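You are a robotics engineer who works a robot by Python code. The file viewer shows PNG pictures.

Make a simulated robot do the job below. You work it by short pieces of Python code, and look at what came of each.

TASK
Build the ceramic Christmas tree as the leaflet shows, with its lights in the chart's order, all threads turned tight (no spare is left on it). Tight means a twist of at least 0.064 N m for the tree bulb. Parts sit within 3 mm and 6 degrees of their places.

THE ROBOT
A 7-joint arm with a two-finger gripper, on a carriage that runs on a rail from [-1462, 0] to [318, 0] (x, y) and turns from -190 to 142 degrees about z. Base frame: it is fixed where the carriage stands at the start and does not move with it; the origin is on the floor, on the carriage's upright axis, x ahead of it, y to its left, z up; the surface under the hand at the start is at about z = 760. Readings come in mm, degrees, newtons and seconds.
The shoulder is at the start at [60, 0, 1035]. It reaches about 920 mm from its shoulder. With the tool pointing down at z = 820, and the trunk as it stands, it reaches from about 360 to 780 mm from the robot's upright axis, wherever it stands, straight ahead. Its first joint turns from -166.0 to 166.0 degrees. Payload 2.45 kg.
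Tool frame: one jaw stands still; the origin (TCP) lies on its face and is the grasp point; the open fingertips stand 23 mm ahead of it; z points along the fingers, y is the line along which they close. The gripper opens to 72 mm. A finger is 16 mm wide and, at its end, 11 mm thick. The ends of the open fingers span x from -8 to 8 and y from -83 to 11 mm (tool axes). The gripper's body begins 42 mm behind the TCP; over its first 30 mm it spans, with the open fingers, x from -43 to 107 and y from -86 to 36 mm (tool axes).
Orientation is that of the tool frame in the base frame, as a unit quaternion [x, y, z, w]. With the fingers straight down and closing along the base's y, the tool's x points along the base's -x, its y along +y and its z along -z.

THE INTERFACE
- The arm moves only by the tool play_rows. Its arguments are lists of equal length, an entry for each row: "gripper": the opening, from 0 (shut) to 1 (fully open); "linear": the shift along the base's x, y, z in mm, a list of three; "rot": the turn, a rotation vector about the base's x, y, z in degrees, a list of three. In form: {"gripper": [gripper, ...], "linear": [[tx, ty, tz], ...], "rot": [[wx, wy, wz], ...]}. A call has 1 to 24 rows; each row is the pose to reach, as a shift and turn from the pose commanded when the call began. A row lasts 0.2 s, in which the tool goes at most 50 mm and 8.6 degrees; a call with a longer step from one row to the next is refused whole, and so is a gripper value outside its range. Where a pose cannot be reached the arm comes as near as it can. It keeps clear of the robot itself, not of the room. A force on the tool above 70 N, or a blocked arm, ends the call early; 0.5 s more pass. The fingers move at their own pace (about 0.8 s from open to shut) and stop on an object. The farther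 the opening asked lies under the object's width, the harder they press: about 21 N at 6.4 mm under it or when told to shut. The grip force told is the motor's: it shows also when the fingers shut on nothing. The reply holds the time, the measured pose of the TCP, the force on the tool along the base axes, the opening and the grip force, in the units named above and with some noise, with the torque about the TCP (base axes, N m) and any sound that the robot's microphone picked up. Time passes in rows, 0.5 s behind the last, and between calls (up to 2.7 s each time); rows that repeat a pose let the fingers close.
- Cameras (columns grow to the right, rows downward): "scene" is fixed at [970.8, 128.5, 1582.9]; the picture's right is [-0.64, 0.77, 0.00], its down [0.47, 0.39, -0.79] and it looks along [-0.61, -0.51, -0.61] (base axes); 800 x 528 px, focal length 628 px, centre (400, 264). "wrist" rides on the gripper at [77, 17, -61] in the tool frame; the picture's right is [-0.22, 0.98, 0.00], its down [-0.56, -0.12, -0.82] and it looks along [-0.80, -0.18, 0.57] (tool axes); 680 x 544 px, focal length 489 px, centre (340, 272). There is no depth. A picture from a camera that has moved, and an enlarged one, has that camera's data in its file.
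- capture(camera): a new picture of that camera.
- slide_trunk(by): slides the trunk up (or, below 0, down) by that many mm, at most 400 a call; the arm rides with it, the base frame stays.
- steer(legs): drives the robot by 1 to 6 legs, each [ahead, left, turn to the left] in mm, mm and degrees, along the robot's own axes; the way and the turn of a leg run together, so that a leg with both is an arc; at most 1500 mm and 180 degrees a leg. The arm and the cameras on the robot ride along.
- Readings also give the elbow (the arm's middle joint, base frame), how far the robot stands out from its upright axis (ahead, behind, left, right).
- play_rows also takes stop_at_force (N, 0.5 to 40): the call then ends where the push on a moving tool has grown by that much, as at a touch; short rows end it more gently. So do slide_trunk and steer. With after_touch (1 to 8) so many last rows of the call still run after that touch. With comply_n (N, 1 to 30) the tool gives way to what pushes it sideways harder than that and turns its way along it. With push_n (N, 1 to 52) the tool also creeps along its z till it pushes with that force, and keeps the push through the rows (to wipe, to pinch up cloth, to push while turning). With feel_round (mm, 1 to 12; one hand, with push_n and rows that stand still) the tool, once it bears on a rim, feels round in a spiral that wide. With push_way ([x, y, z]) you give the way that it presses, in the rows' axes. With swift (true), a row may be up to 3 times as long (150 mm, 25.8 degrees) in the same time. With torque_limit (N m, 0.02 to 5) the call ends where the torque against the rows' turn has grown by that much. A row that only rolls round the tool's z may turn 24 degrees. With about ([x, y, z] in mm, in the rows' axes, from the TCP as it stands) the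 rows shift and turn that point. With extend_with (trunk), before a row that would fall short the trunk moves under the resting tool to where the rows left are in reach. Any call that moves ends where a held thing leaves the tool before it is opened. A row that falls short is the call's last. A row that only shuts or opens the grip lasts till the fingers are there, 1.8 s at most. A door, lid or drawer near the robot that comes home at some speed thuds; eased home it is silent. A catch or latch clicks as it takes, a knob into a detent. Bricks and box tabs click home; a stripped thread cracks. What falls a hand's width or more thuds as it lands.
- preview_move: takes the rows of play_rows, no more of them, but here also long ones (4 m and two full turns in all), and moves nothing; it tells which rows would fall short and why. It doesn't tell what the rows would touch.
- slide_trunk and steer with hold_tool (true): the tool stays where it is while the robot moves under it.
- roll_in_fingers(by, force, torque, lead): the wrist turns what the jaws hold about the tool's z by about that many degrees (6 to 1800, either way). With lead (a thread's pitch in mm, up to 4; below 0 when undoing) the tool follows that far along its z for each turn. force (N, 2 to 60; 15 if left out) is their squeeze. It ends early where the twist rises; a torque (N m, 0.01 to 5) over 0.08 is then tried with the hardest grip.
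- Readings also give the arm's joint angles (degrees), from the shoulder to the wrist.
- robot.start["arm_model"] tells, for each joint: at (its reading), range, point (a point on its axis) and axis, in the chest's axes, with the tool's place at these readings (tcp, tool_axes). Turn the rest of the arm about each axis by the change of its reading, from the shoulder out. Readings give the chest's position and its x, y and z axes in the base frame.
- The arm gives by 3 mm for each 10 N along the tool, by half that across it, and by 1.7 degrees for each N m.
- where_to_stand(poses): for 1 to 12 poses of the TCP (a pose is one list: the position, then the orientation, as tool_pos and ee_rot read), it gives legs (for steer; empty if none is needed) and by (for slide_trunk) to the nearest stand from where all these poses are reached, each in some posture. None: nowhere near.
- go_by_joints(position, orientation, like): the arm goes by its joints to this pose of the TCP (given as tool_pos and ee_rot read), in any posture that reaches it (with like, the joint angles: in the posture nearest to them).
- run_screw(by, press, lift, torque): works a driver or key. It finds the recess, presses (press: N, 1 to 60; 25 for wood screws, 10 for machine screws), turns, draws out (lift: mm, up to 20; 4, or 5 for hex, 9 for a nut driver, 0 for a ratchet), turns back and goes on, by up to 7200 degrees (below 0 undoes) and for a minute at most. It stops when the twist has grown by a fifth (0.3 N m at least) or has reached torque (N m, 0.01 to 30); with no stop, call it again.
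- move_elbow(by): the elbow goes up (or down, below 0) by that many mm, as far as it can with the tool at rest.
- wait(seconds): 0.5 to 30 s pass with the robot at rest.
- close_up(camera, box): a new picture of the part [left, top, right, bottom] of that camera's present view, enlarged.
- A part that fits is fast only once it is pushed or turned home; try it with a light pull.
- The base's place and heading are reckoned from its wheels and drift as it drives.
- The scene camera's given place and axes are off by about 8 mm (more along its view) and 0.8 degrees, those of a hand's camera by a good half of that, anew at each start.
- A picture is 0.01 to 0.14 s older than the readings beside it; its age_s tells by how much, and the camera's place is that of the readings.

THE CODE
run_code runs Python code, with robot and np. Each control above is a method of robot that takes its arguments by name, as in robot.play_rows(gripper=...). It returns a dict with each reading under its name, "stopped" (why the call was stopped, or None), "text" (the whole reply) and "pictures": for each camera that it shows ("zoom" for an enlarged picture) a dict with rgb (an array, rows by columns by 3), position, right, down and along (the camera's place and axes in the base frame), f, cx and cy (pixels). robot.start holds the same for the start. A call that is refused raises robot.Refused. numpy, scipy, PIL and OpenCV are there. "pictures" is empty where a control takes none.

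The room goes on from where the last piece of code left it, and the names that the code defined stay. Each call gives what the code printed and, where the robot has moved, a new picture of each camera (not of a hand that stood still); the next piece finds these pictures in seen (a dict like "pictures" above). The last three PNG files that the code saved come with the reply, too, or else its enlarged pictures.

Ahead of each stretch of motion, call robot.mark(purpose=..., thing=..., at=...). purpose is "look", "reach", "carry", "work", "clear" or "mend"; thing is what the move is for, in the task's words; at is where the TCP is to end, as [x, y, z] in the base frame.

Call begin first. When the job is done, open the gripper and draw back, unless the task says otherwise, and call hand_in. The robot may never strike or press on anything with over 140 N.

Request:
begin()

```text
The code runs in /workdir/runs/start0.
time_s: 0.0
tool_pos: [-230.1, -292.5, 1169.6]
ee_rot: [0.0, 1.0, 0.0, 0.001]
wrist_force: [-0.2, 0.0, -0.6]
moment: [0.05, 0.0, 0.02]
width: 72.0
grasp_force: 0.0
joint angles: [16.4, -27.2, -94.6, 103.0, -54.9, 91.0, -131.5]
elbow: [-132.4, 15.6, 1396.1]
trunk travel left (down, up): [-518.0, 72.0]
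robot x, y, heading: [1.1, 2.8, -0.0]
stands out: [528.0, 1672.0, 218.0, 378.0]
chest position: [0.9, -0.4, 1035.8]
chest axes: [[1.0, 0.0, 0.0], [0.0, 1.0, 0.0], [0.0, 0.0, 1.0]]
at 0 s; pictures: scene, wrist
```

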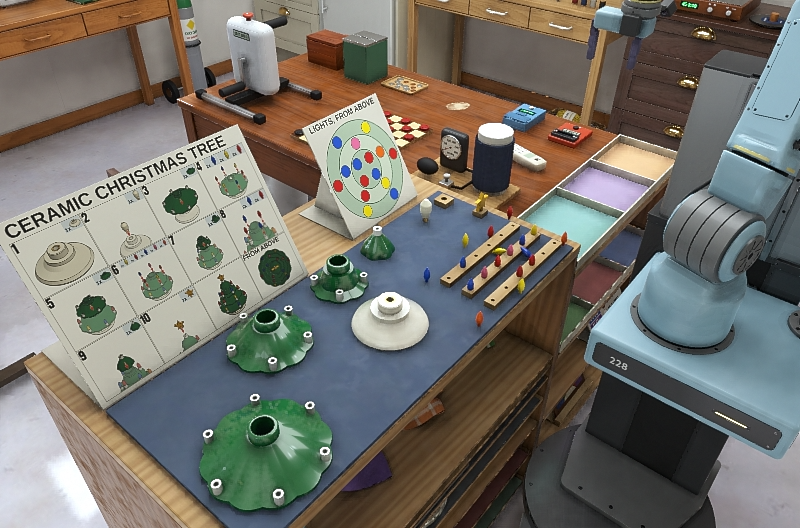

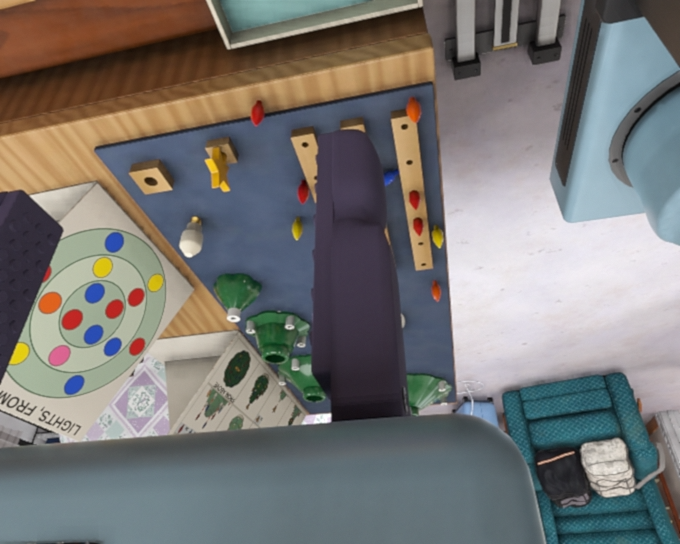

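```python
import json
from PIL import Image
print(robot.start.keys())
print(robot.start['arm_model'])
print(robot.start['text'])
def save(p,name):
    Image.fromarray(p['rgb']).save(name)
r=robot.close_up(camera='scene',box=[0,120,320,410]); 
print(r['text']); p=r['pictures']['zoom']; print(p['rgb'].shape,{k:v for k,v in p.items() if k!='rgb'}); save(p,'leaf.png')
r=robot.close_up(camera='scene',box=[290,85,430,245]); save(r['pictures']['zoom'],'chart.png')
r=robot.close_up(camera='scene',box=[400,180,590,340]); save(r['pictures']['zoom'],'lights.png')
```

```text
dict_keys(['stopped', 'text', 'time_s', 'tool_pos', 'ee_rot', 'wrist_force', 'moment', 'width', 'grasp_force', 'joint angles', 'elbow', 'trunk travel left (down, up)', 'robot x, y, heading', 'stands out', 'chest position', 'chest axes', 'pictures', 'arm_model'])
{'at': [16.43, -27.16, -94.65, 103.03, -54.91, 91.01, -131.47], 'range': [[-164.0, 164.0], [-84.0, 118.0], [-147.0, 147.0], [2.0, 147.0], [-164.0, 164.0], [-164.0, 164.0], [-172.0, 172.0]], 'point': [[60.0, 0.0, -168.4], [60.0, 0.0, 0.0], [6.7, 15.7, 108.3], [-131.1, 16.6, 359.7], [-175.7, -84.2, 368.0], [-229.3, -291.5, 315.9], [-229.4, -291.6, 245.9]], 'axis': [[0.0, 0.0, -1.0], [0.2828, 0.9592, 0.0], [-0.4378, 0.1291, 0.8897], [0.8277, -0.3285, 0.455], [-0.2432, -0.9407, -0.2367], [0.6487, -0.5737, -0.5001], [-0.0001, -0.0002, -1.0]], 'slides': [False, False, False, False, False, False, False], 'tcp': [-229.4, -291.6, 134.3], 'tool_axes': [[-1.0, 0.0002, 0.0001], [0.0002, 1.0, -0.0002], [-0.0001, -0.0002, -1.0]]}
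time_s: 0.0
tool_pos: [-230.1, -292.5, 1169.6]
ee_rot: [0.0, 1.0, 0.0, 0.001]
wrist_force: [-0.2, 0.0, -0.6]
moment: [0.05, 0.0, 0.02]
width: 72.0
grasp_force: 0.0
joint angles: [16.4, -27.2, -94.6, 103.0, -54.9, 91.0, -131.5]
elbow: [-132.4, 15.6, 1396.1]
trunk travel left (down, up): [-518.0, 72.0]
robot x, y, heading: [1.1, 2.8, -0.0]
stands out: [528.0, 1672.0, 218.0, 378.0]
chest position: [0.9, -0.4, 1035.8]
chest axes: [[1.0, 0.0, 0.0], [0.0, 1.0, 0.0], [0.0, 0.0, 1.0]]
1.82 times; it has an f, cx and cy of its own
(528, 800, 3) {'position': array([ 970.8,  128.5, 1582.9]), 'right': array([-0.6412,  0.7673,  0.    ]), 'down': array([ 0.4713,  0.3938, -0.7892]), 'along': array([-0.6056, -0.506 , -0.6142]), 'f': 1143.2, 'cx': 728.3, 'cy': 262.2, 'age_s': 0.049}
at 0 s; pictures: leaf.png, chart.png, lights.png
```

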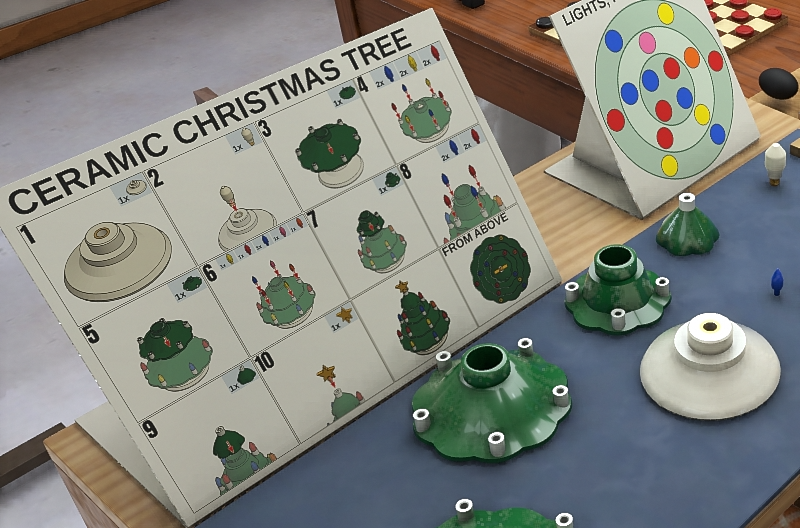

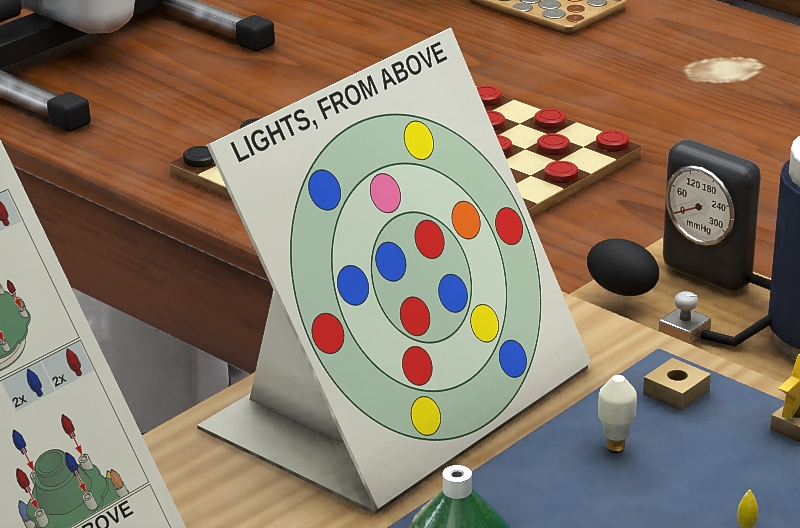

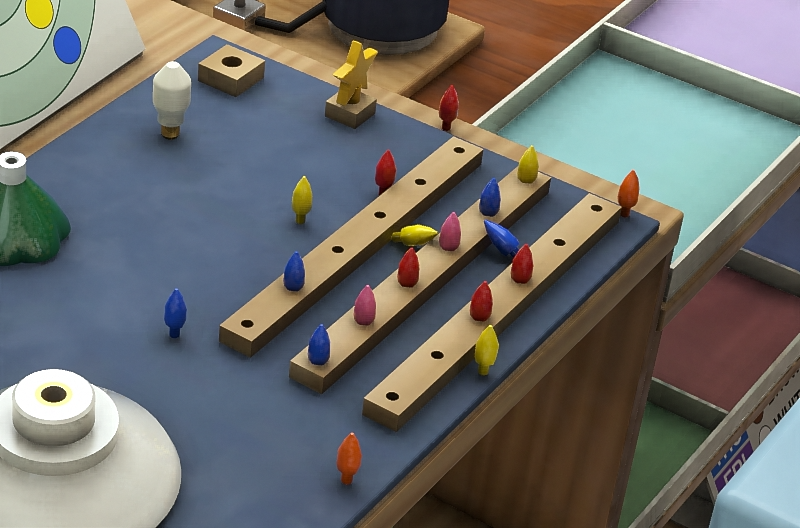

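```python
def zoom(cam,box,name=None):
    r=robot.close_up(camera=cam,box=list(box)); p=r['pictures']['zoom']
    if name: save(p,name)
    return p
zoom('scene',[5,190,155,290],'a.png')
zoom('scene',[140,140,290,240],'b.png')
zoom('scene',[170,195,320,295],'c.png')
```

```text
at 0 s; pictures: a.png, b.png, c.png
```

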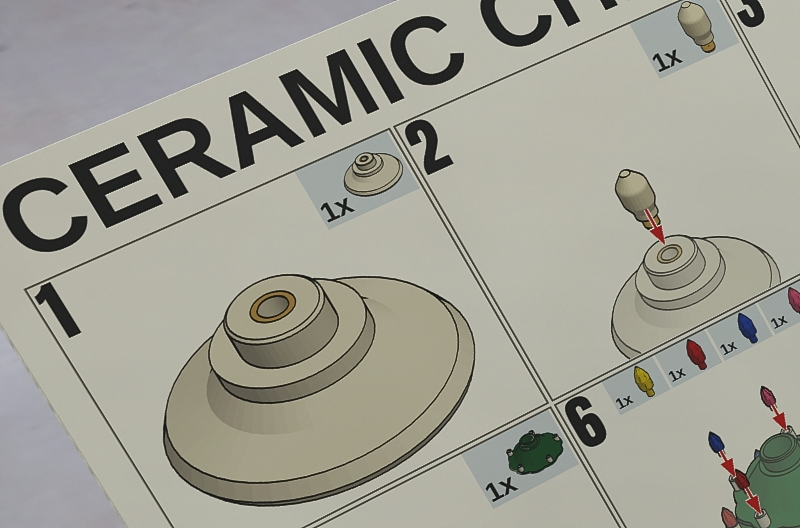

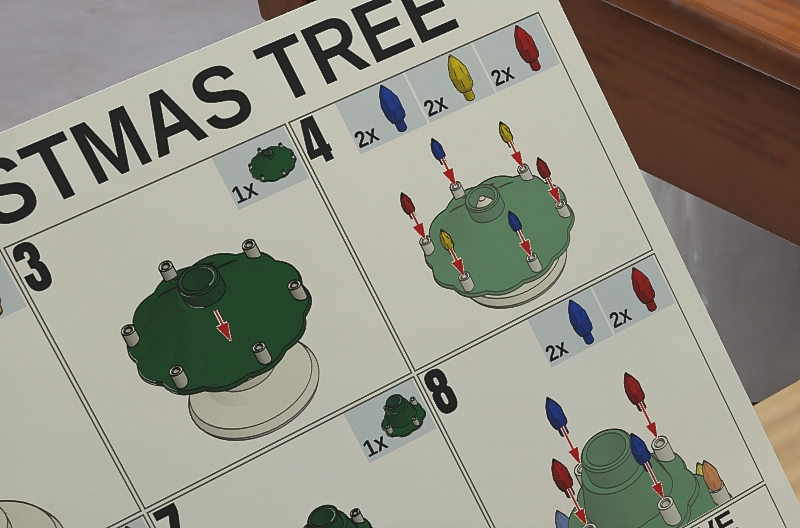

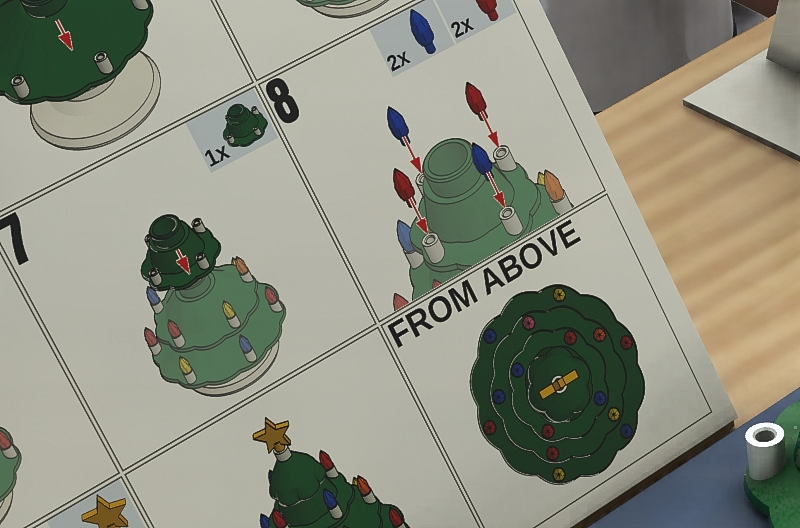

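```python
zoom('scene',[35,245,190,345],'a.png')
zoom('scene',[90,290,240,400],'b.png')
zoom('scene',[200,240,305,320],'c.png')
```

```text
at 0 s; pictures: a.png, b.png, c.png
```

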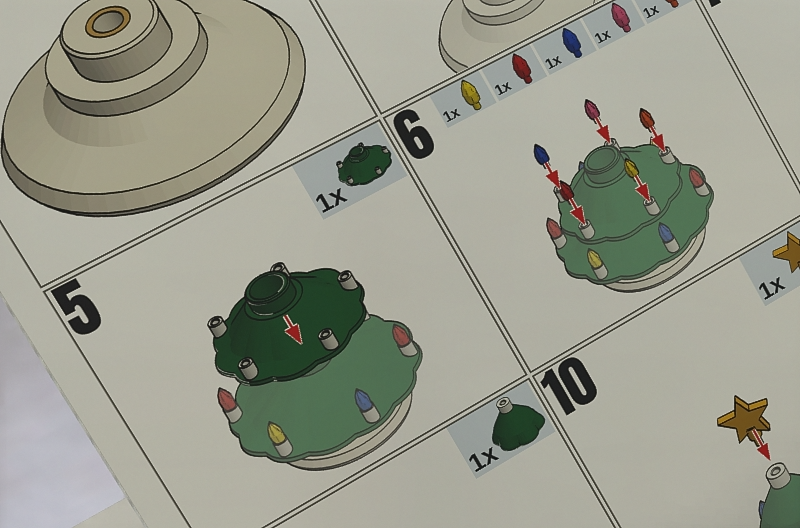

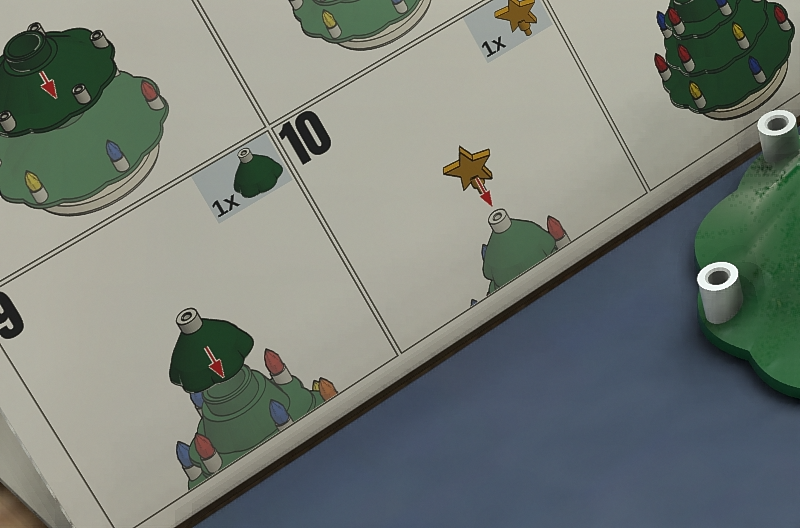

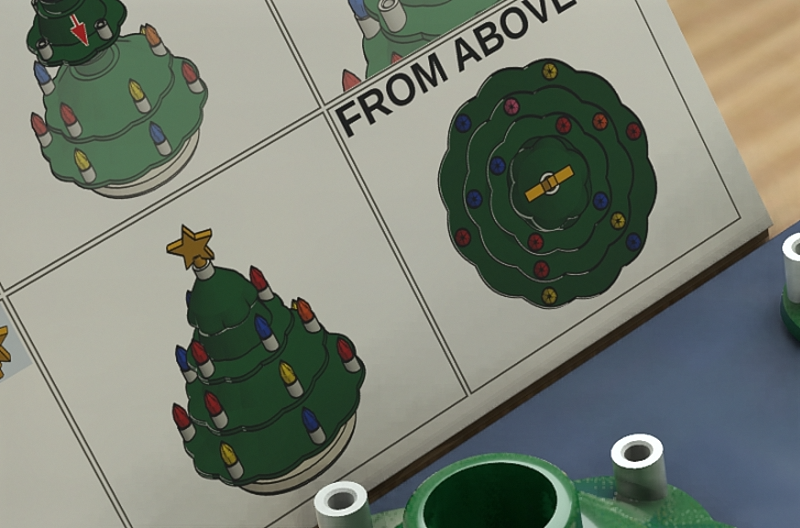

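```python
Z={}
Z['t1']=zoom('scene',[175,385,355,525],'a.png')
Z['t2']=zoom('scene',[205,295,335,385],'b.png')
Z['t3']=zoom('scene',[295,215,425,310],'c.png')
```

```text
at 0 s; pictures: a.png, b.png, c.png
```

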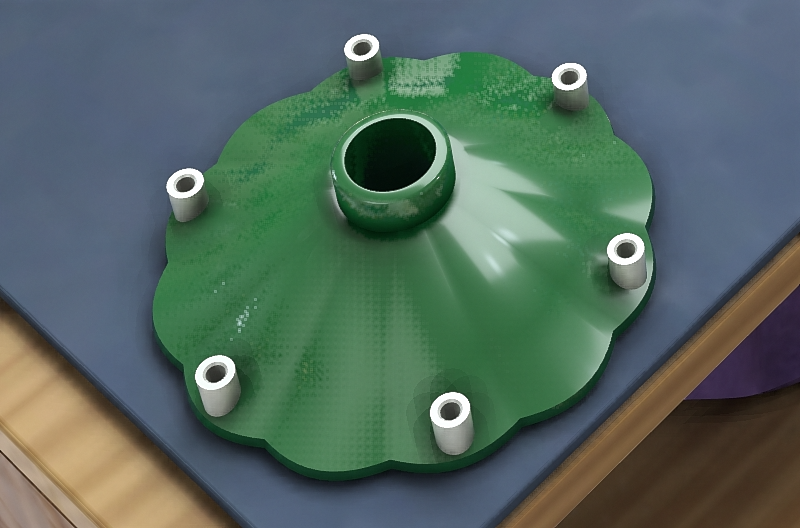

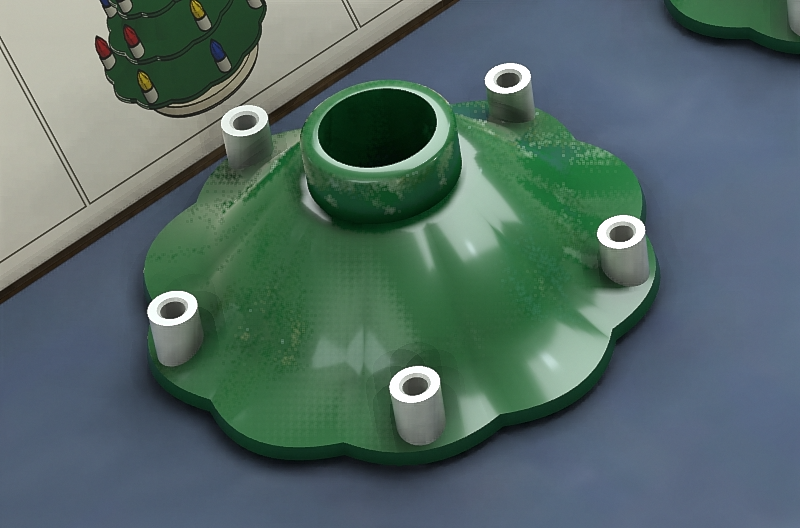

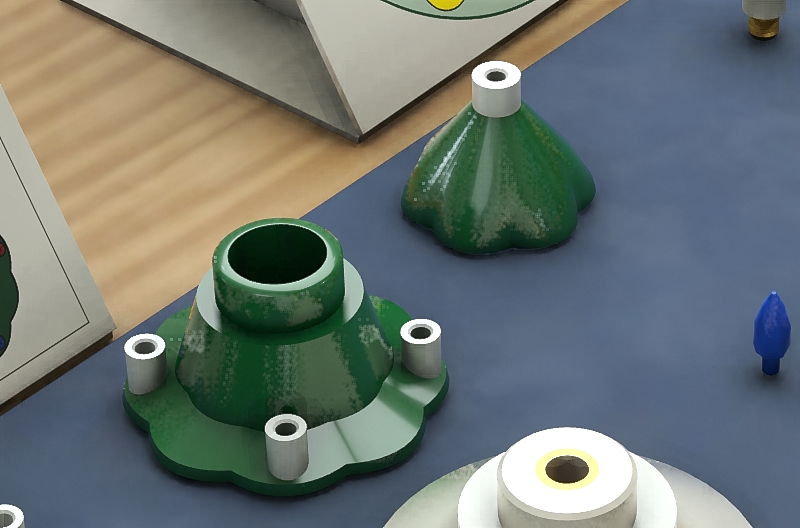

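```python
Z['base']=zoom('scene',[330,280,450,360],'a.png')
Z['bulb']=zoom('scene',[405,175,505,241],'b.png')
Z['w0']=zoom('wrist',[80,70,460,330],'c.png')
S0=robot.start['pictures']['scene']; W0=robot.start['pictures']['wrist']
print({k:v for k,v in W0.items() if k!='rgb'})
print({k:v for k,v in S0.items() if k!='rgb'})
```

```text
{'position': array([-306. , -275.1, 1230.4]), 'right': array([2.190e-01, 9.757e-01, 3.000e-04]), 'down': array([ 0.5592, -0.1257,  0.8195]), 'along': array([ 0.7997, -0.1793, -0.5731]), 'f': 488.6, 'cx': 340.0, 'cy': 272.0, 'age_s': 0.023}
{'position': array([ 970.8,  128.5, 1582.9]), 'right': array([-0.6412,  0.7673,  0.    ]), 'down': array([ 0.4713,  0.3938, -0.7892]), 'along': array([-0.6056, -0.506 , -0.6142]), 'f': 627.9, 'cx': 400.0, 'cy': 264.0, 'age_s': 0.049}
at 0 s; pictures: a.png, b.png, c.png
```

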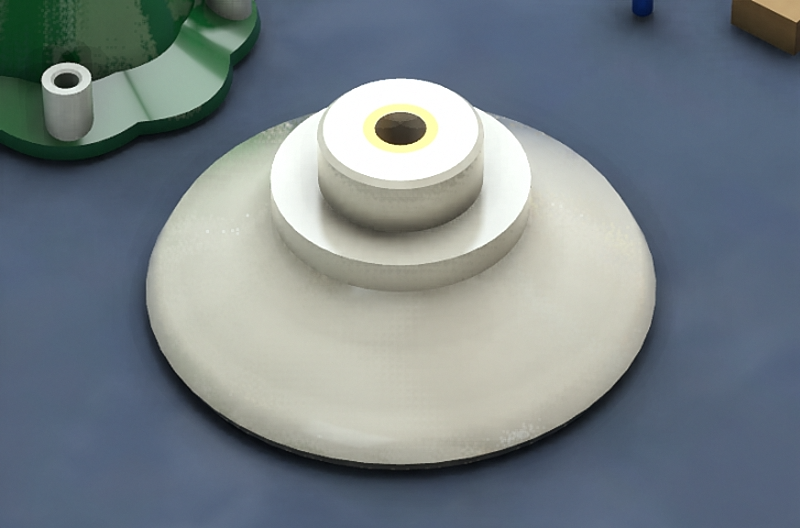

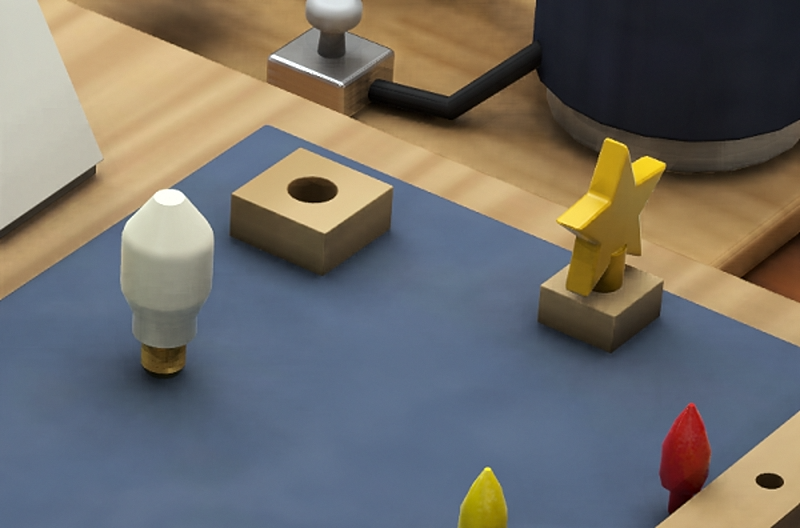

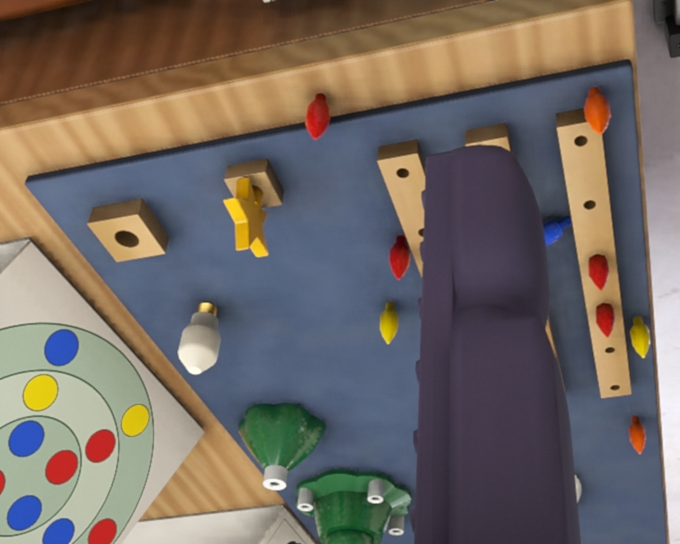

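```python
from scipy.spatial.transform import Rotation as Rot
from scipy.optimize import least_squares
import cv2
np.set_printoptions(precision=2,suppress=True,linewidth=160)
def ray(p,u,v):
    d=p['along']+p['right']*(u-p['cx'])/p['f']+p['down']*(v-p['cy'])/p['f']
    return np.array(p['position'],float),d/np.linalg.norm(d)
def onz(p,u,v,z):
    o,d=ray(p,u,v); return o+d*(z-o[2])/d[2]
def proj(p,X):
    q=np.asarray(X,float)-p['position']
    z=q@p['along']
    return np.stack([p['cx']+p['f']*(q@p['right'])/z,p['cy']+p['f']*(q@p['down'])/z],-1)
def tri(obs):
    A=np.zeros((3,3));b=np.zeros(3);rs=[]
    for p,u,v in obs:
        o,d=ray(p,u,v);M=np.eye(3)-np.outer(d,d);A+=M;b+=M@o;rs.append((o,M))
    X=np.linalg.solve(A,b)
    return X,[round(float(np.linalg.norm(M@(X-o))),2) for o,M in rs]
Z['lights']=zoom('scene',[400,180,590,340],'a.png')
w=Z['w0'];b=Z['bulb'];L=Z['lights']
print('bulb top',tri([(b,169,197),(w,195,370)]))
print('blk hole',tri([(b,313,189),(w,127,238)]))
print('mat corner',tri([(b,267,126),(w,27,181)]))
print('mat corner2',tri([(L,659,221),(w,631,66)]))
print('top hole',tri([(Z['t3'],496,75),(w,274,484)]))
print('rack1 h',tri([(L,459,150),(w,402,173)]))
print('rack3 h1',tri([(L,596,208),(w,580,141)]))
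print('rack3 h2',tri([(L,559,242),(w,589,204)]))
print('rack3 h5',tri([(L,437,355),(w,610,350)]))
print('rack3 h6',tri([(L,392,396),(w,615,387)]))
for n,pp,u,v in [('base',Z['base'],401,128),]:
    for z in (800,810,820): print(n,onz(pp,u,v,z))
```

```text
bulb top (array([  90.19, -538.72,  894.12]), [2.0, 2.0])
blk hole (array([  10.14, -549.91,  853.5 ]), [1.77, 1.77])
mat corner (array([ -29.59, -594.6 ,  837.3 ]), [1.36, 1.36])
mat corner2 (array([ -28.37, -252.67,  838.47]), [1.4, 1.4])
top hole (array([ 234.79, -545.3 ,  896.08]), [2.38, 2.38])
rack1 h (array([   1.18, -379.22,  851.43]), [0.51, 0.51])
rack3 h1 (array([   1.54, -282.1 ,  851.48]), [0.56, 0.56])
rack3 h2 (array([  46.34, -281.96,  851.91]), [0.41, 0.41])
rack3 h5 (array([ 181.81, -281.25,  853.46]), [0.25, 0.25])
rack3 h6 (array([ 226.38, -281.37,  853.64]), [0.35, 0.35])
base [ 294.53 -460.84  800.  ]
base [ 303.17 -453.31  810.  ]
base [ 311.8  -445.79  820.  ]
at 0 s; pictures: a.png
```

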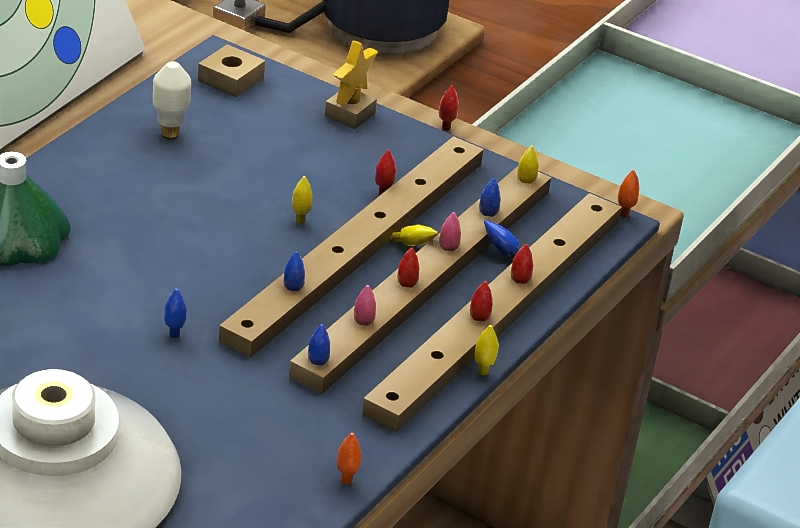

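```python
Z['chart']=zoom('scene',[290,85,430,245])
def rect_from_corners(p,c):
    # solve planar rectangle from 4 corners (TL,TR,BR,BL)
    ds=[ray(p,*q)[1] for q in c]
    A=np.stack([-ds[1],ds[2],-ds[3]],1); t=np.linalg.solve(A,-ds[0])
    P=[ds[0],ds[1]*t[0],ds[2]*t[1],ds[3]*t[2]]
    return np.array(P)
c=[(209,144),(450,28),(589,367),(378,511)]
P=rect_from_corners(Z['chart'],c); o=Z['chart']['position']
s=(836-o[2])/P[3][2]; P=o+P*s; print(P, np.linalg.norm(P[1]-P[0]),np.linalg.norm(P[3]-P[0]),(P[1]-P[0])@(P[3]-P[0]))
def warp(p,O,ex,ey,w,h,sc):
    u,v=np.meshgrid(np.arange(int(w*sc))/sc,np.arange(int(h*sc))/sc)
    X=O+u[...,None]*ex+v[...,None]*ey
    q=proj(p,X).astype(np.float32)
    return cv2.remap(p['rgb'],q[...,0]-0.5,q[...,1]-0.5,cv2.INTER_CUBIC)
ex=(P[1]-P[0]);w_=np.linalg.norm(ex);ex/=w_;ey=P[3]-P[0];h_=np.linalg.norm(ey);ey/=h_
im=warp(Z['chart'],P[0],ex,ey,w_,h_,4); Image.fromarray(im).save('a.png'); print(ex,ey)
chart_im=im
Z['leaf']=zoom('scene',[0,120,320,410])
c=[(0,190),(433,9),(562,281),(188,527)]
Z['above']=zoom('scene',[222,232,322,298],'c.png')
```

```text
[[ 243.81 -722.11 1051.28]
 [  28.21 -727.71 1050.69]
 [  18.24 -616.75  835.41]
 [ 233.84 -611.15  836.  ]] 215.6759705556427 242.4011632674203 1655.345377027064
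[-1.   -0.03 -0.  ] [-0.04  0.46 -0.89]
at 0 s; pictures: a.png, c.png
```

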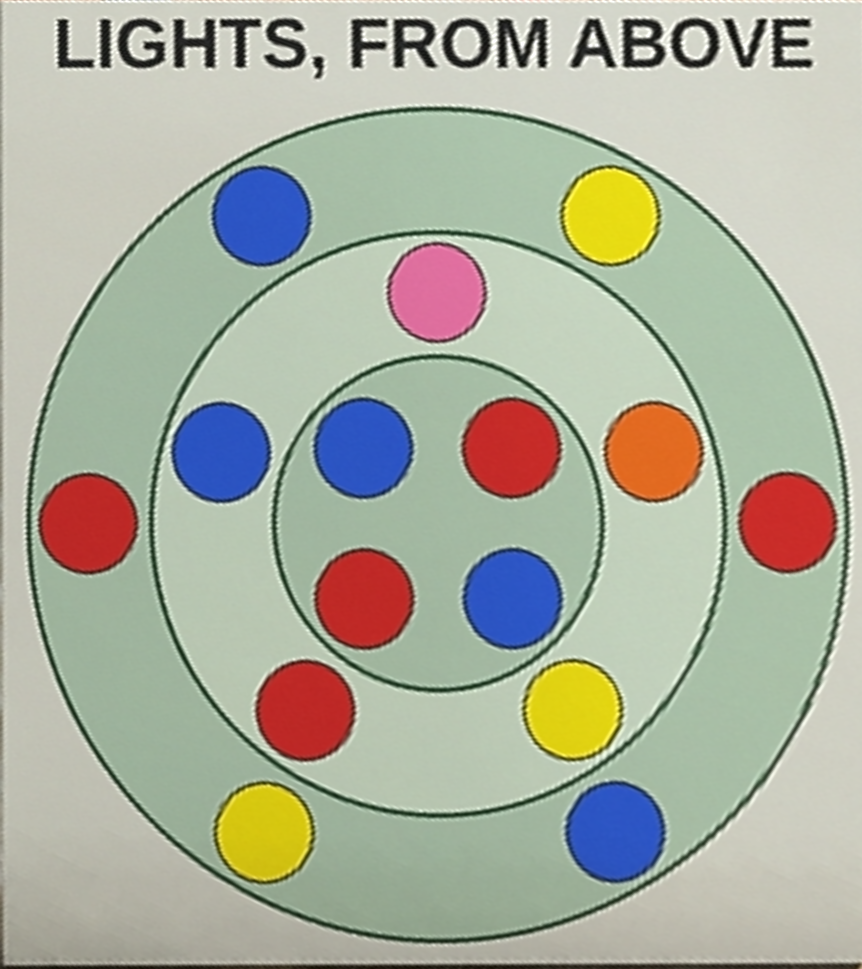

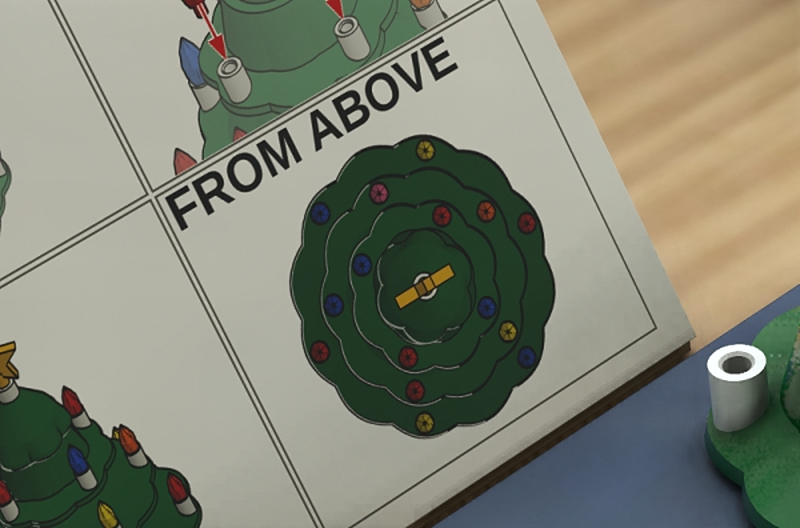

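```python
pa=Z['above']
src=np.float32([(425,151),(527,222),(527,357),(425,423),(319,351),(320,213)])
ang=np.radians([60,0,-60,-120,180,120]); dst=np.float32(np.stack([400+300*np.cos(ang),400-300*np.sin(ang)],1))
H,_=cv2.findHomography(src,dst)
Image.fromarray(cv2.warpPerspective(pa['rgb'],H,(800,800),flags=cv2.INTER_CUBIC)).save('a.png')
for q in [(379,192),(486,211),(507,331),(415,391),(333,305),(442,215),(486,307),(408,357),(361,264),(398,303),(452,270)]:
    x=cv2.perspectiveTransform(np.float32([[q]]),H)[0,0]-400; print(q,np.hypot(*x)/300,np.degrees(np.arctan2(-x[1],x[0])))
zoom('scene',[480,225,550,271],'b.png');
zoom('wrist',[340,150,430,222],'c.png');
```

```text
(379, 192) 0.7762463 89.56934
(486, 211) 0.77076703 17.891525
(507, 331) 0.7604529 -54.383377
(415, 391) 0.7746253 -125.93841
(333, 305) 0.7734914 162.26262
(442, 215) 0.54615486 44.73048
(486, 307) 0.5339211 -45.377968
(408, 357) 0.54305863 -134.78964
(361, 264) 0.54739445 135.07658
(398, 303) 0.25972843 -178.95306
(452, 270) 0.25890818 -1.712597
at 0 s; pictures: a.png, b.png, c.png
```

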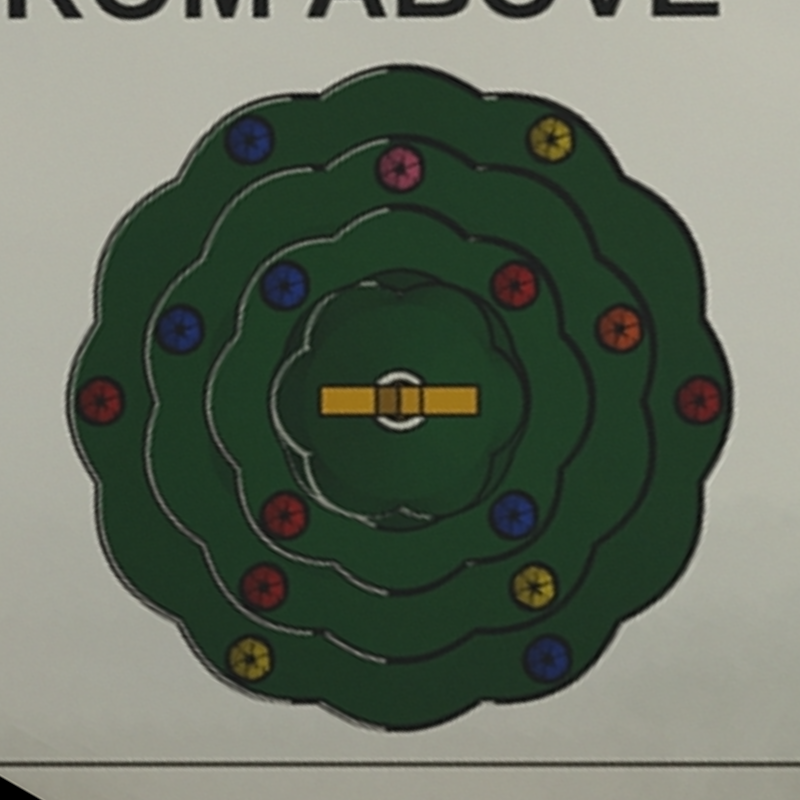

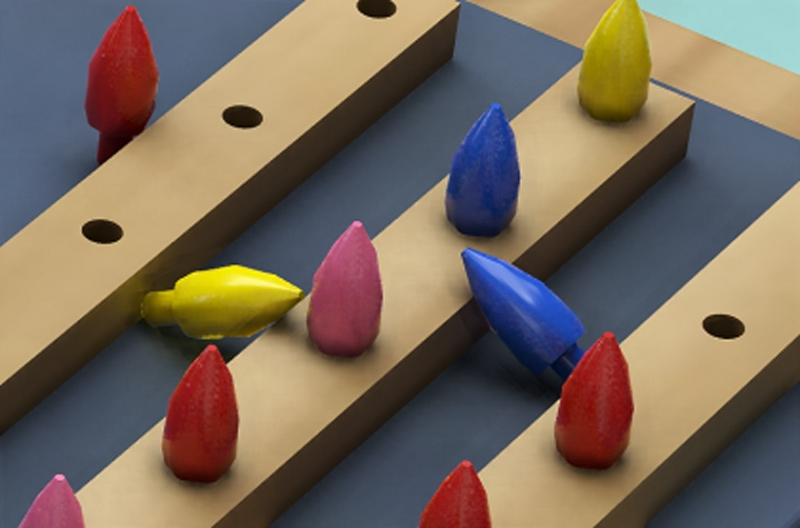

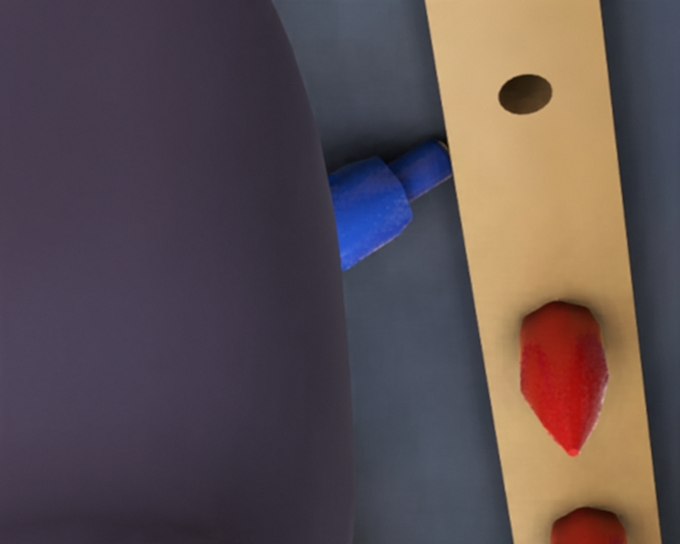

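```python
for i in range(3):
    r=robot.capture(camera='wrist'); print(r.keys()); print(r['text'], r['pictures']['wrist']['position'])
zm=839
L=Z['lights']
# feet of standing things
for n,(u,v) in dict(blueM=(174,334),yelM1=(301,221),yelM2=(485,372),orM1=(347,482),orM2=(625,213),redM1=(447,127),bulb=(171,136)).items():
    print(n,onz(L,u,v,zm))
tips=dict(blueM=(176,289),yelM1=(303,176),yelM2=(490,325),orM1=(351,433),orM2=(633,170),redM1=(451,85),redM2=(388,150))
for n,(u,v) in tips.items(): print(n,onz(L,u,v,zm+36))
for n,p,pts,dz in [('t1',Z['t1'],[(362,47),(569,76),(625,248),(450,409),(215,372),(185,183)],18),('t2',Z['t2'],[(245,121),(508,78),(621,232),(415,384),(172,308)],18),('t3',Z['t3'],[(145,347),(420,332),(286,428)],18)]:
    X=np.array([onz(p,u,v,zm+dz) for u,v in pts])
    f=least_squares(lambda q:np.hypot(X[:,0]-q[0],X[:,1]-q[1])-q[2],[*X.mean(0)[:2],60]); c=f.x
    print(n,c,f.fun,np.degrees(np.arctan2(X[:,1]-c[1],X[:,0]-c[0])))
    top={'t1':(390,152),'t2':(378,127),'t3':(278,253)}[n]
    o,d=ray(p,*top); t=((c[:2]-o[:2])@d[:2])/(d[:2]@d[:2]); print('  top',o+t*d, 'mm/px',(o+t*d-o)@p['along']/p['f'])
p=Z['base']
print(onz(p,401,465,zm),onz(p,146,290,zm+5),onz(p,655,290,zm+5))
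```

```text
dict_keys(['stopped', 'text', 'taken', 'pictures'])
taken [-306.  -275.1 1230.4]
dict_keys(['stopped', 'text', 'taken', 'pictures'])
taken [-306.  -275.1 1230.4]
dict_keys(['stopped', 'text', 'taken', 'pictures'])
taken [-306.  -275.1 1230.4]
blueM [ 245.71 -412.96  839.  ]
yelM1 [ 111.49 -420.2   839.  ]
yelM2 [ 161.64 -260.9   839.  ]
orM1 [ 283.4  -269.79  839.  ]
orM2 [ -21.72 -273.61  839.  ]
redM1 [ -32.65 -407.13  839.  ]
bulb [  89.58 -537.25  839.  ]
blueM [ 249.26 -409.97  875.  ]
yelM1 [ 115.38 -418.8   875.  ]
yelM2 [ 165.3  -260.47  875.  ]
orM1 [ 285.53 -269.24  875.  ]
orM2 [ -15.8  -271.52  875.  ]
redM1 [ -26.44 -404.78  875.  ]
redM2 [  60.09 -395.18  875.  ]
t1 [ 680.89 -355.37   83.92] [-0.05 -0.1   0.13 -0.01 -0.13  0.16] [-119.87 -179.99  120.2    60.48    0.15  -59.87]
  top [ 680.49 -355.14  893.42] mm/px 0.3564217781345208
t2 [ 535.42 -517.41   64.65] [ 0.04 -0.11  0.15 -0.12  0.05] [ -89.8  -161.87  125.88   54.39  -18.26]
  top [ 535.07 -517.18  892.63] mm/px 0.27542326585827664
t3 [ 354.71 -532.45   45.31] [ 0.  0. -0.] [-45.08 134.82  45.53]
  top [ 354.29 -532.06  892.98] mm/px 0.32419683231554636
[ 424.71 -348.81  839.  ] [ 423.12 -436.93  844.  ] [ 338.72 -335.94  844.  ]
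at 0 s; pictures: none, as the robot has not moved
```

```python
def mosaic(cam,box,sc):
    Wd,Ht={'scene':(800,528),'wrist':(680,544)}[cam]
    l,t,r_,b_=box; tw,th=Wd/sc,Ht/sc
    out=np.zeros((int(round((b_-t)*sc)),int(round((r_-l)*sc)),3),np.uint8); m=None
    f0={'scene':627.9,'wrist':488.6}[cam]; c0=(Wd/2,Ht/2)
    nx=int(np.ceil((r_-l)/(tw-4)));ny=int(np.ceil((b_-t)/(th-4)))
    for j in range(ny):
        for i in range(nx):
            x0=min(max(l+i*(tw-4)-2,0),Wd-tw);y0=min(max(t+j*(th-4)-2,0),Ht-th)
            p=zoom(cam,[x0,y0,x0+tw,y0+th])
            if m is None: m={k:v for k,v in p.items() if k!='rgb'}; m.update(f=f0*sc,cx=(c0[0]-l)*sc,cy=(c0[1]-t)*sc)
            k=m['f']/p['f']
            M=np.array([[k,0,m['cx']-k*p['cx']+0.5*k-0.5],[0,k,m['cy']-k*p['cy']+0.5*k-0.5]])
            wi=cv2.warpAffine(p['rgb'],M,out.shape[1::-1],flags=cv2.INTER_LINEAR)
            mk=np.zeros(p['rgb'].shape[:2],np.uint8);mk[2:-2,2:-2]=255
            mk=cv2.warpAffine(mk,M,out.shape[1::-1],flags=cv2.INTER_NEAREST)>0
            out[mk]=wi[mk]
    m['rgb']=out; m['cam']=cam; return m
import time; t0=time.time()
MS0=mosaic('scene',[170,150,600,528],6); MW0=mosaic('wrist',[0,60,480,440],4); print(time.time()-t0,MS0['rgb'].shape,MW0['rgb'].shape)
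def quat(psi): # tool x at yaw psi, fingers down
    c,s=np.cos(np.radians(psi)),np.sin(np.radians(psi))
    return Rot.from_matrix(np.array([[c,s,0],[s,-c,0],[0,0,-1]]).T)
print(quat(180).as_quat())
def pose(p,psi): return [*map(float,p),*map(float,quat(psi).as_quat())]
for nm,ps in dict(bulb=[pose((90,-525,890),180)],t1=[pose((681,-334,900),180),pose((681,-334,1000),180)],near=[pose((161,-254,878),180),pose((91,-275,878),180),pose((0,-323,878),180),pose((-30,-400,878),180)],top=[pose((380,-380,1180),180)]).items():
    print(nm,robot.where_to_stand(poses=ps)['text'])
save(MW0,'a.png')
```

```text
30.000521659851074 (2268, 2580, 3) (1520, 1920, 3)
[0. 1. 0. 0.]
bulb legs: []
by: 0.0
t1 legs: [[150.1, 0.0, 0.0]]
by: 0.0
near legs: []
by: -100.0
top legs: []
by: 0.0
at 0 s; pictures: scene, wrist, a.png
```

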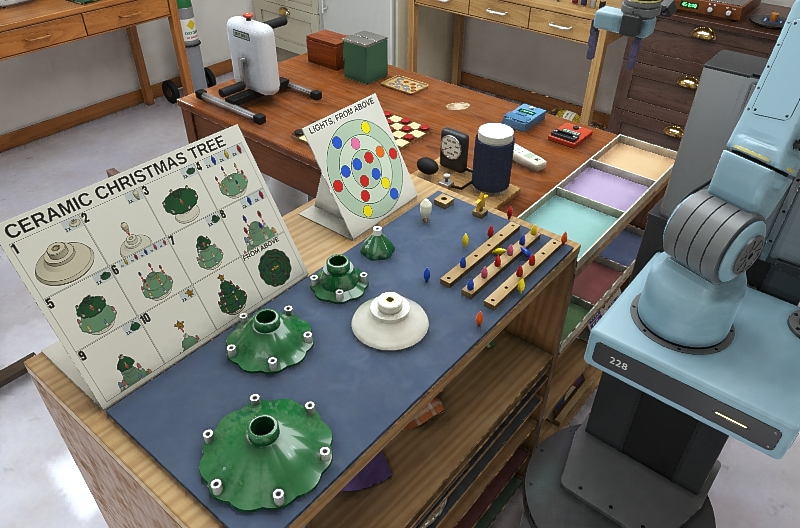

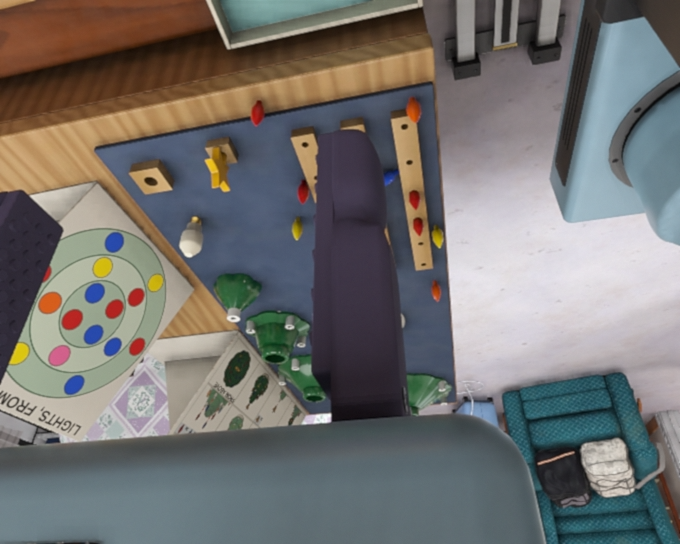

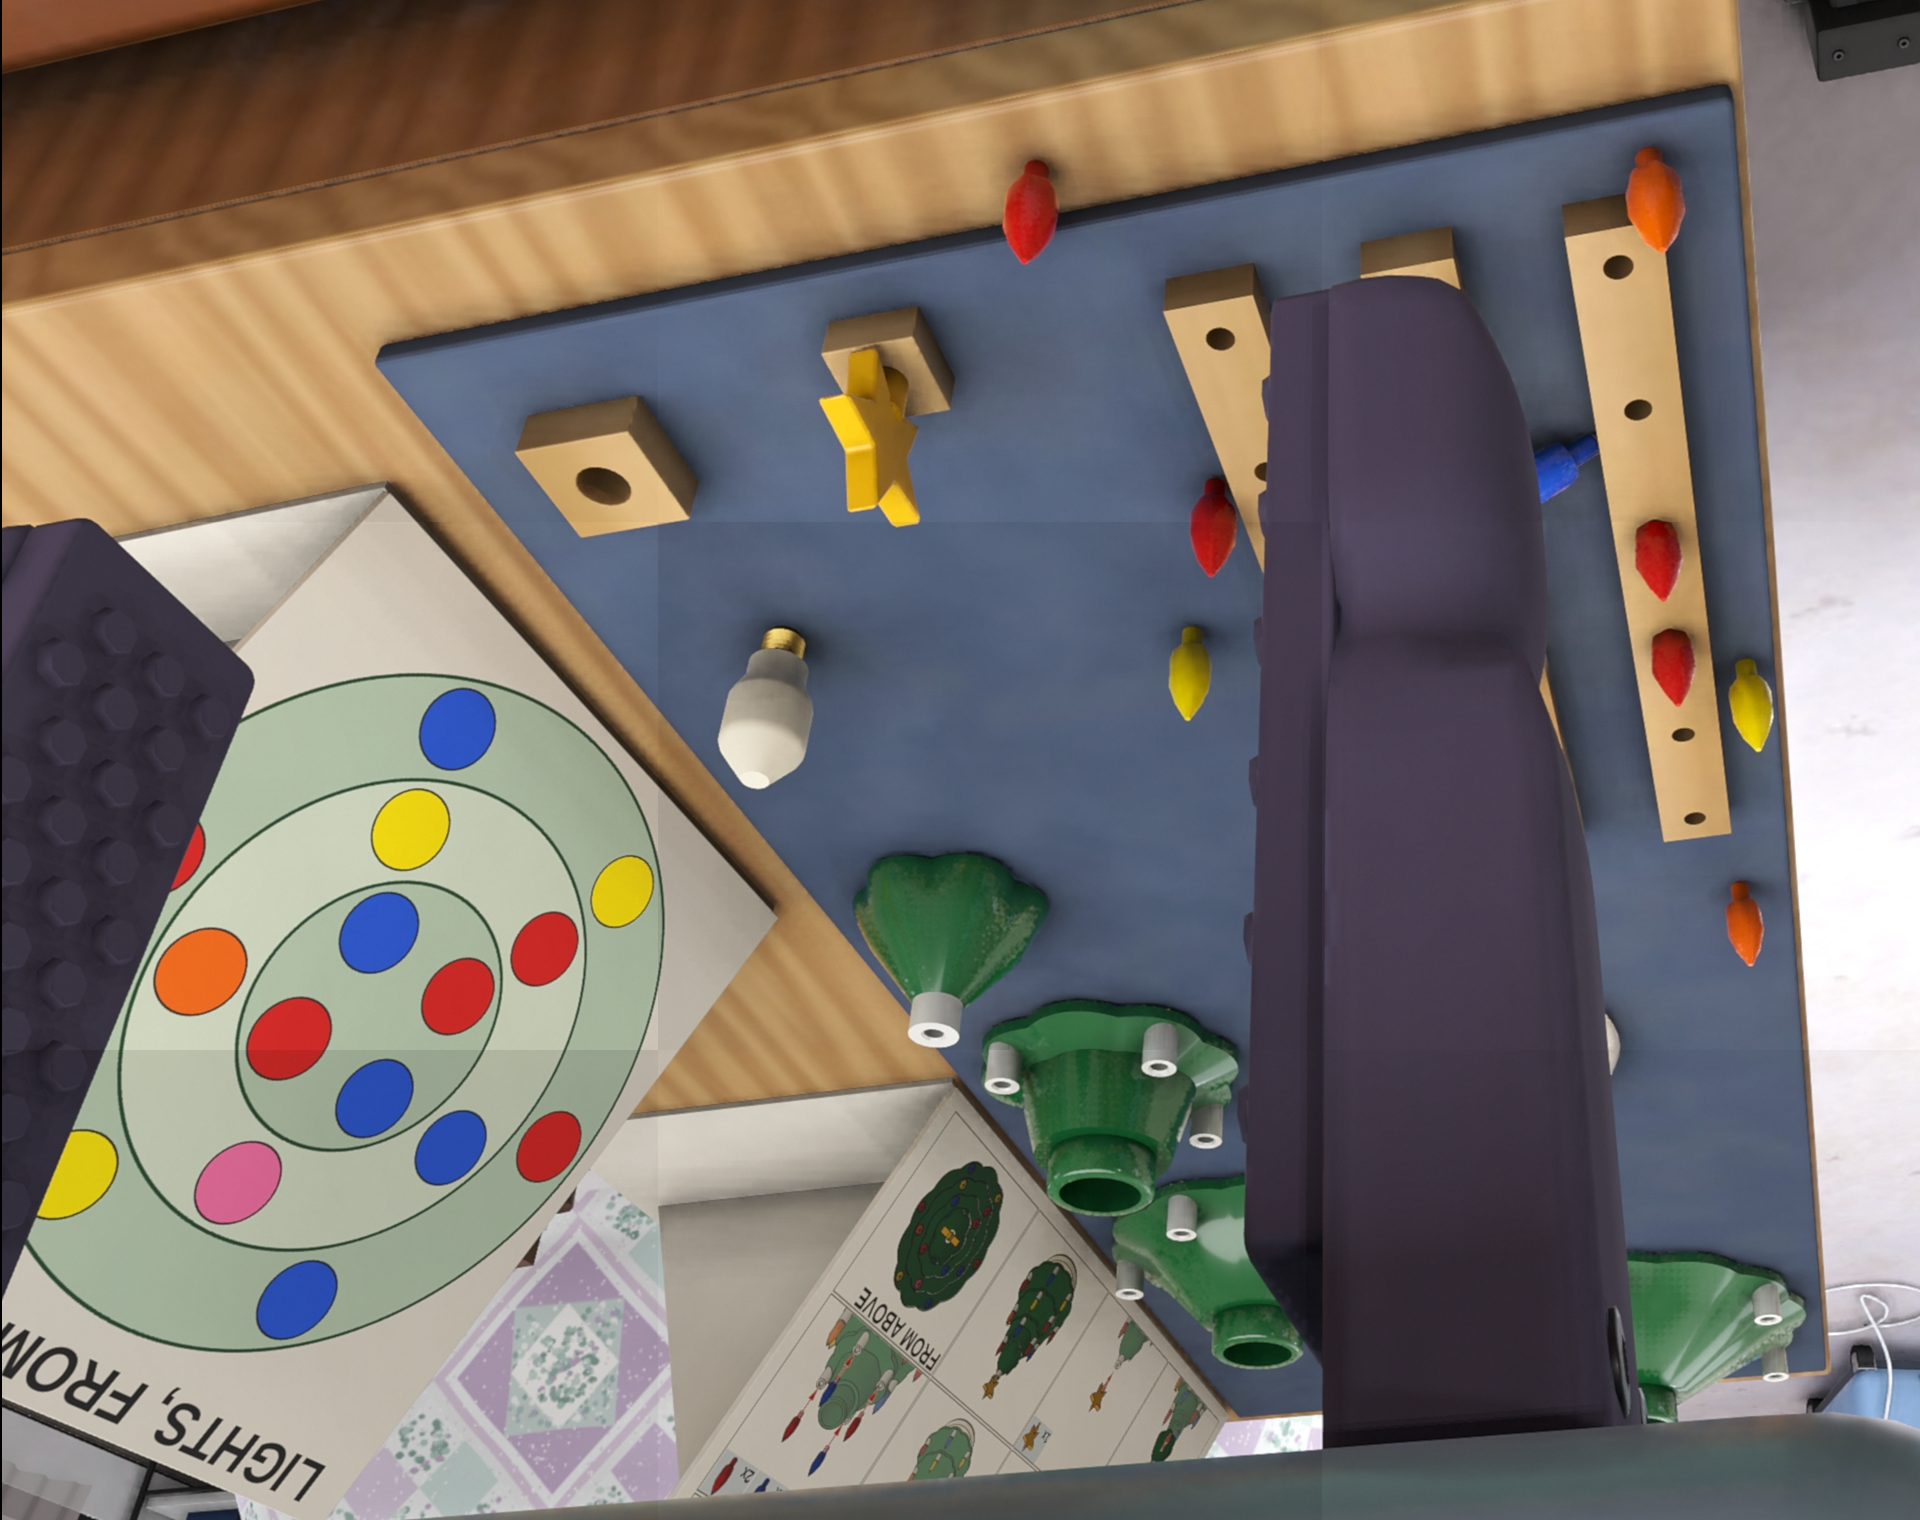

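```python
allp=[pose((90,-525,890),180),pose((681,-334,900),180),pose((681,-334,1020),180),pose((161,-254,878),180),pose((91,-275,878),180),pose((136,-275,878),180),pose((0,-323,878),180),pose((-33,-400,876),180),pose((380,-380,1160),180),pose((283,-262,878),180),pose((10,-470,890),180),pose((535,-496,900),180)]
print(robot.where_to_stand(poses=allp)['text'])
AM=robot.start['arm_model']
def fk(q,chest=np.array([0.9,-0.4,1035.8]),full=False):
    R=np.eye(3);t=np.zeros(3);pts=[]
    for i in range(7):
        a=np.array(AM['axis'][i]);a=a/np.linalg.norm(a);p=np.array(AM['point'][i])
        pts.append(R@p+t+chest)
        Ri=Rot.from_rotvec(a*np.radians(q[i]-AM['at'][i])).as_matrix()
        t=R@(p-Ri@p)+t;R=R@Ri
    X=R@np.array(AM['tcp'])+t+chest;O=R@np.array(AM['tool_axes']).T
    return (X,O,np.array(pts)) if full else (X,O)
X,O,pts=fk(AM['at'],full=True);print(pts,np.linalg.norm(pts[3]-pts[1]),np.linalg.norm(pts[5]-pts[3]))
print(fk([0]*7,full=True))
cur=np.array(robot.start['tool_pos'])
r=robot.preview_move(gripper=[1]*5,linear=[list(np.array(p)-cur) for p in [(90,-525,960),(380,-375,980),(681,-334,920),(161,-254,920),(161,-254,878)]],rot=[[0,0,0]]*5);print(r)
```

```text
legs: [[224.7, 0.1, 0.0], [0.0, 0.0, 15.0]]
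by: -100.0
[[  60.9   -0.4  867.4]
 [  60.9   -0.4 1035.8]
 [   7.6   15.3 1144.1]
 [-130.2   16.2 1395.5]
 [-174.8  -84.6 1403.8]
 [-228.4 -291.9 1351.7]
 [-228.5 -292.  1281.7]] 407.6504139578421 326.32390350692975
(array([  60.76,   -0.45, 1947.32]), array([[ 1., -0.,  0.],
       [ 0.,  1., -0.],
       [-0.,  0.,  1.]]), array([[  60.9 ,   -0.4 ,  867.4 ],
       [  60.9 ,   -0.4 , 1035.8 ],
       [  60.9 ,   -0.41, 1157.52],
       [  99.14,   -0.38, 1441.65],
       [  60.88,   -0.41, 1545.36],
       [  60.86,   -0.44, 1765.72],
       [  60.74,   -0.46, 1835.72]]))
{'stopped': None, 'text': 'would fall short: row 4, 5 (row 4: joint 4 at its end (1 is at the shoulder); short by 23.0 mm and 0.0 degrees; the last pose is in reach with the trunk moved by -100.0 mm; with extend_with the robot looks for a place from which the rows are in reach)', 'would fall short': 'row 4, 5 (row 4: joint 4 at its end (1 is at the shoulder); short by 23.0 mm and 0.0 degrees; the last pose is in reach with the trunk moved by -100.0 mm; with extend_with the robot looks for a place from which the rows are in reach)', 'pictures': {}}
at 0 s; pictures: scene, wrist
```

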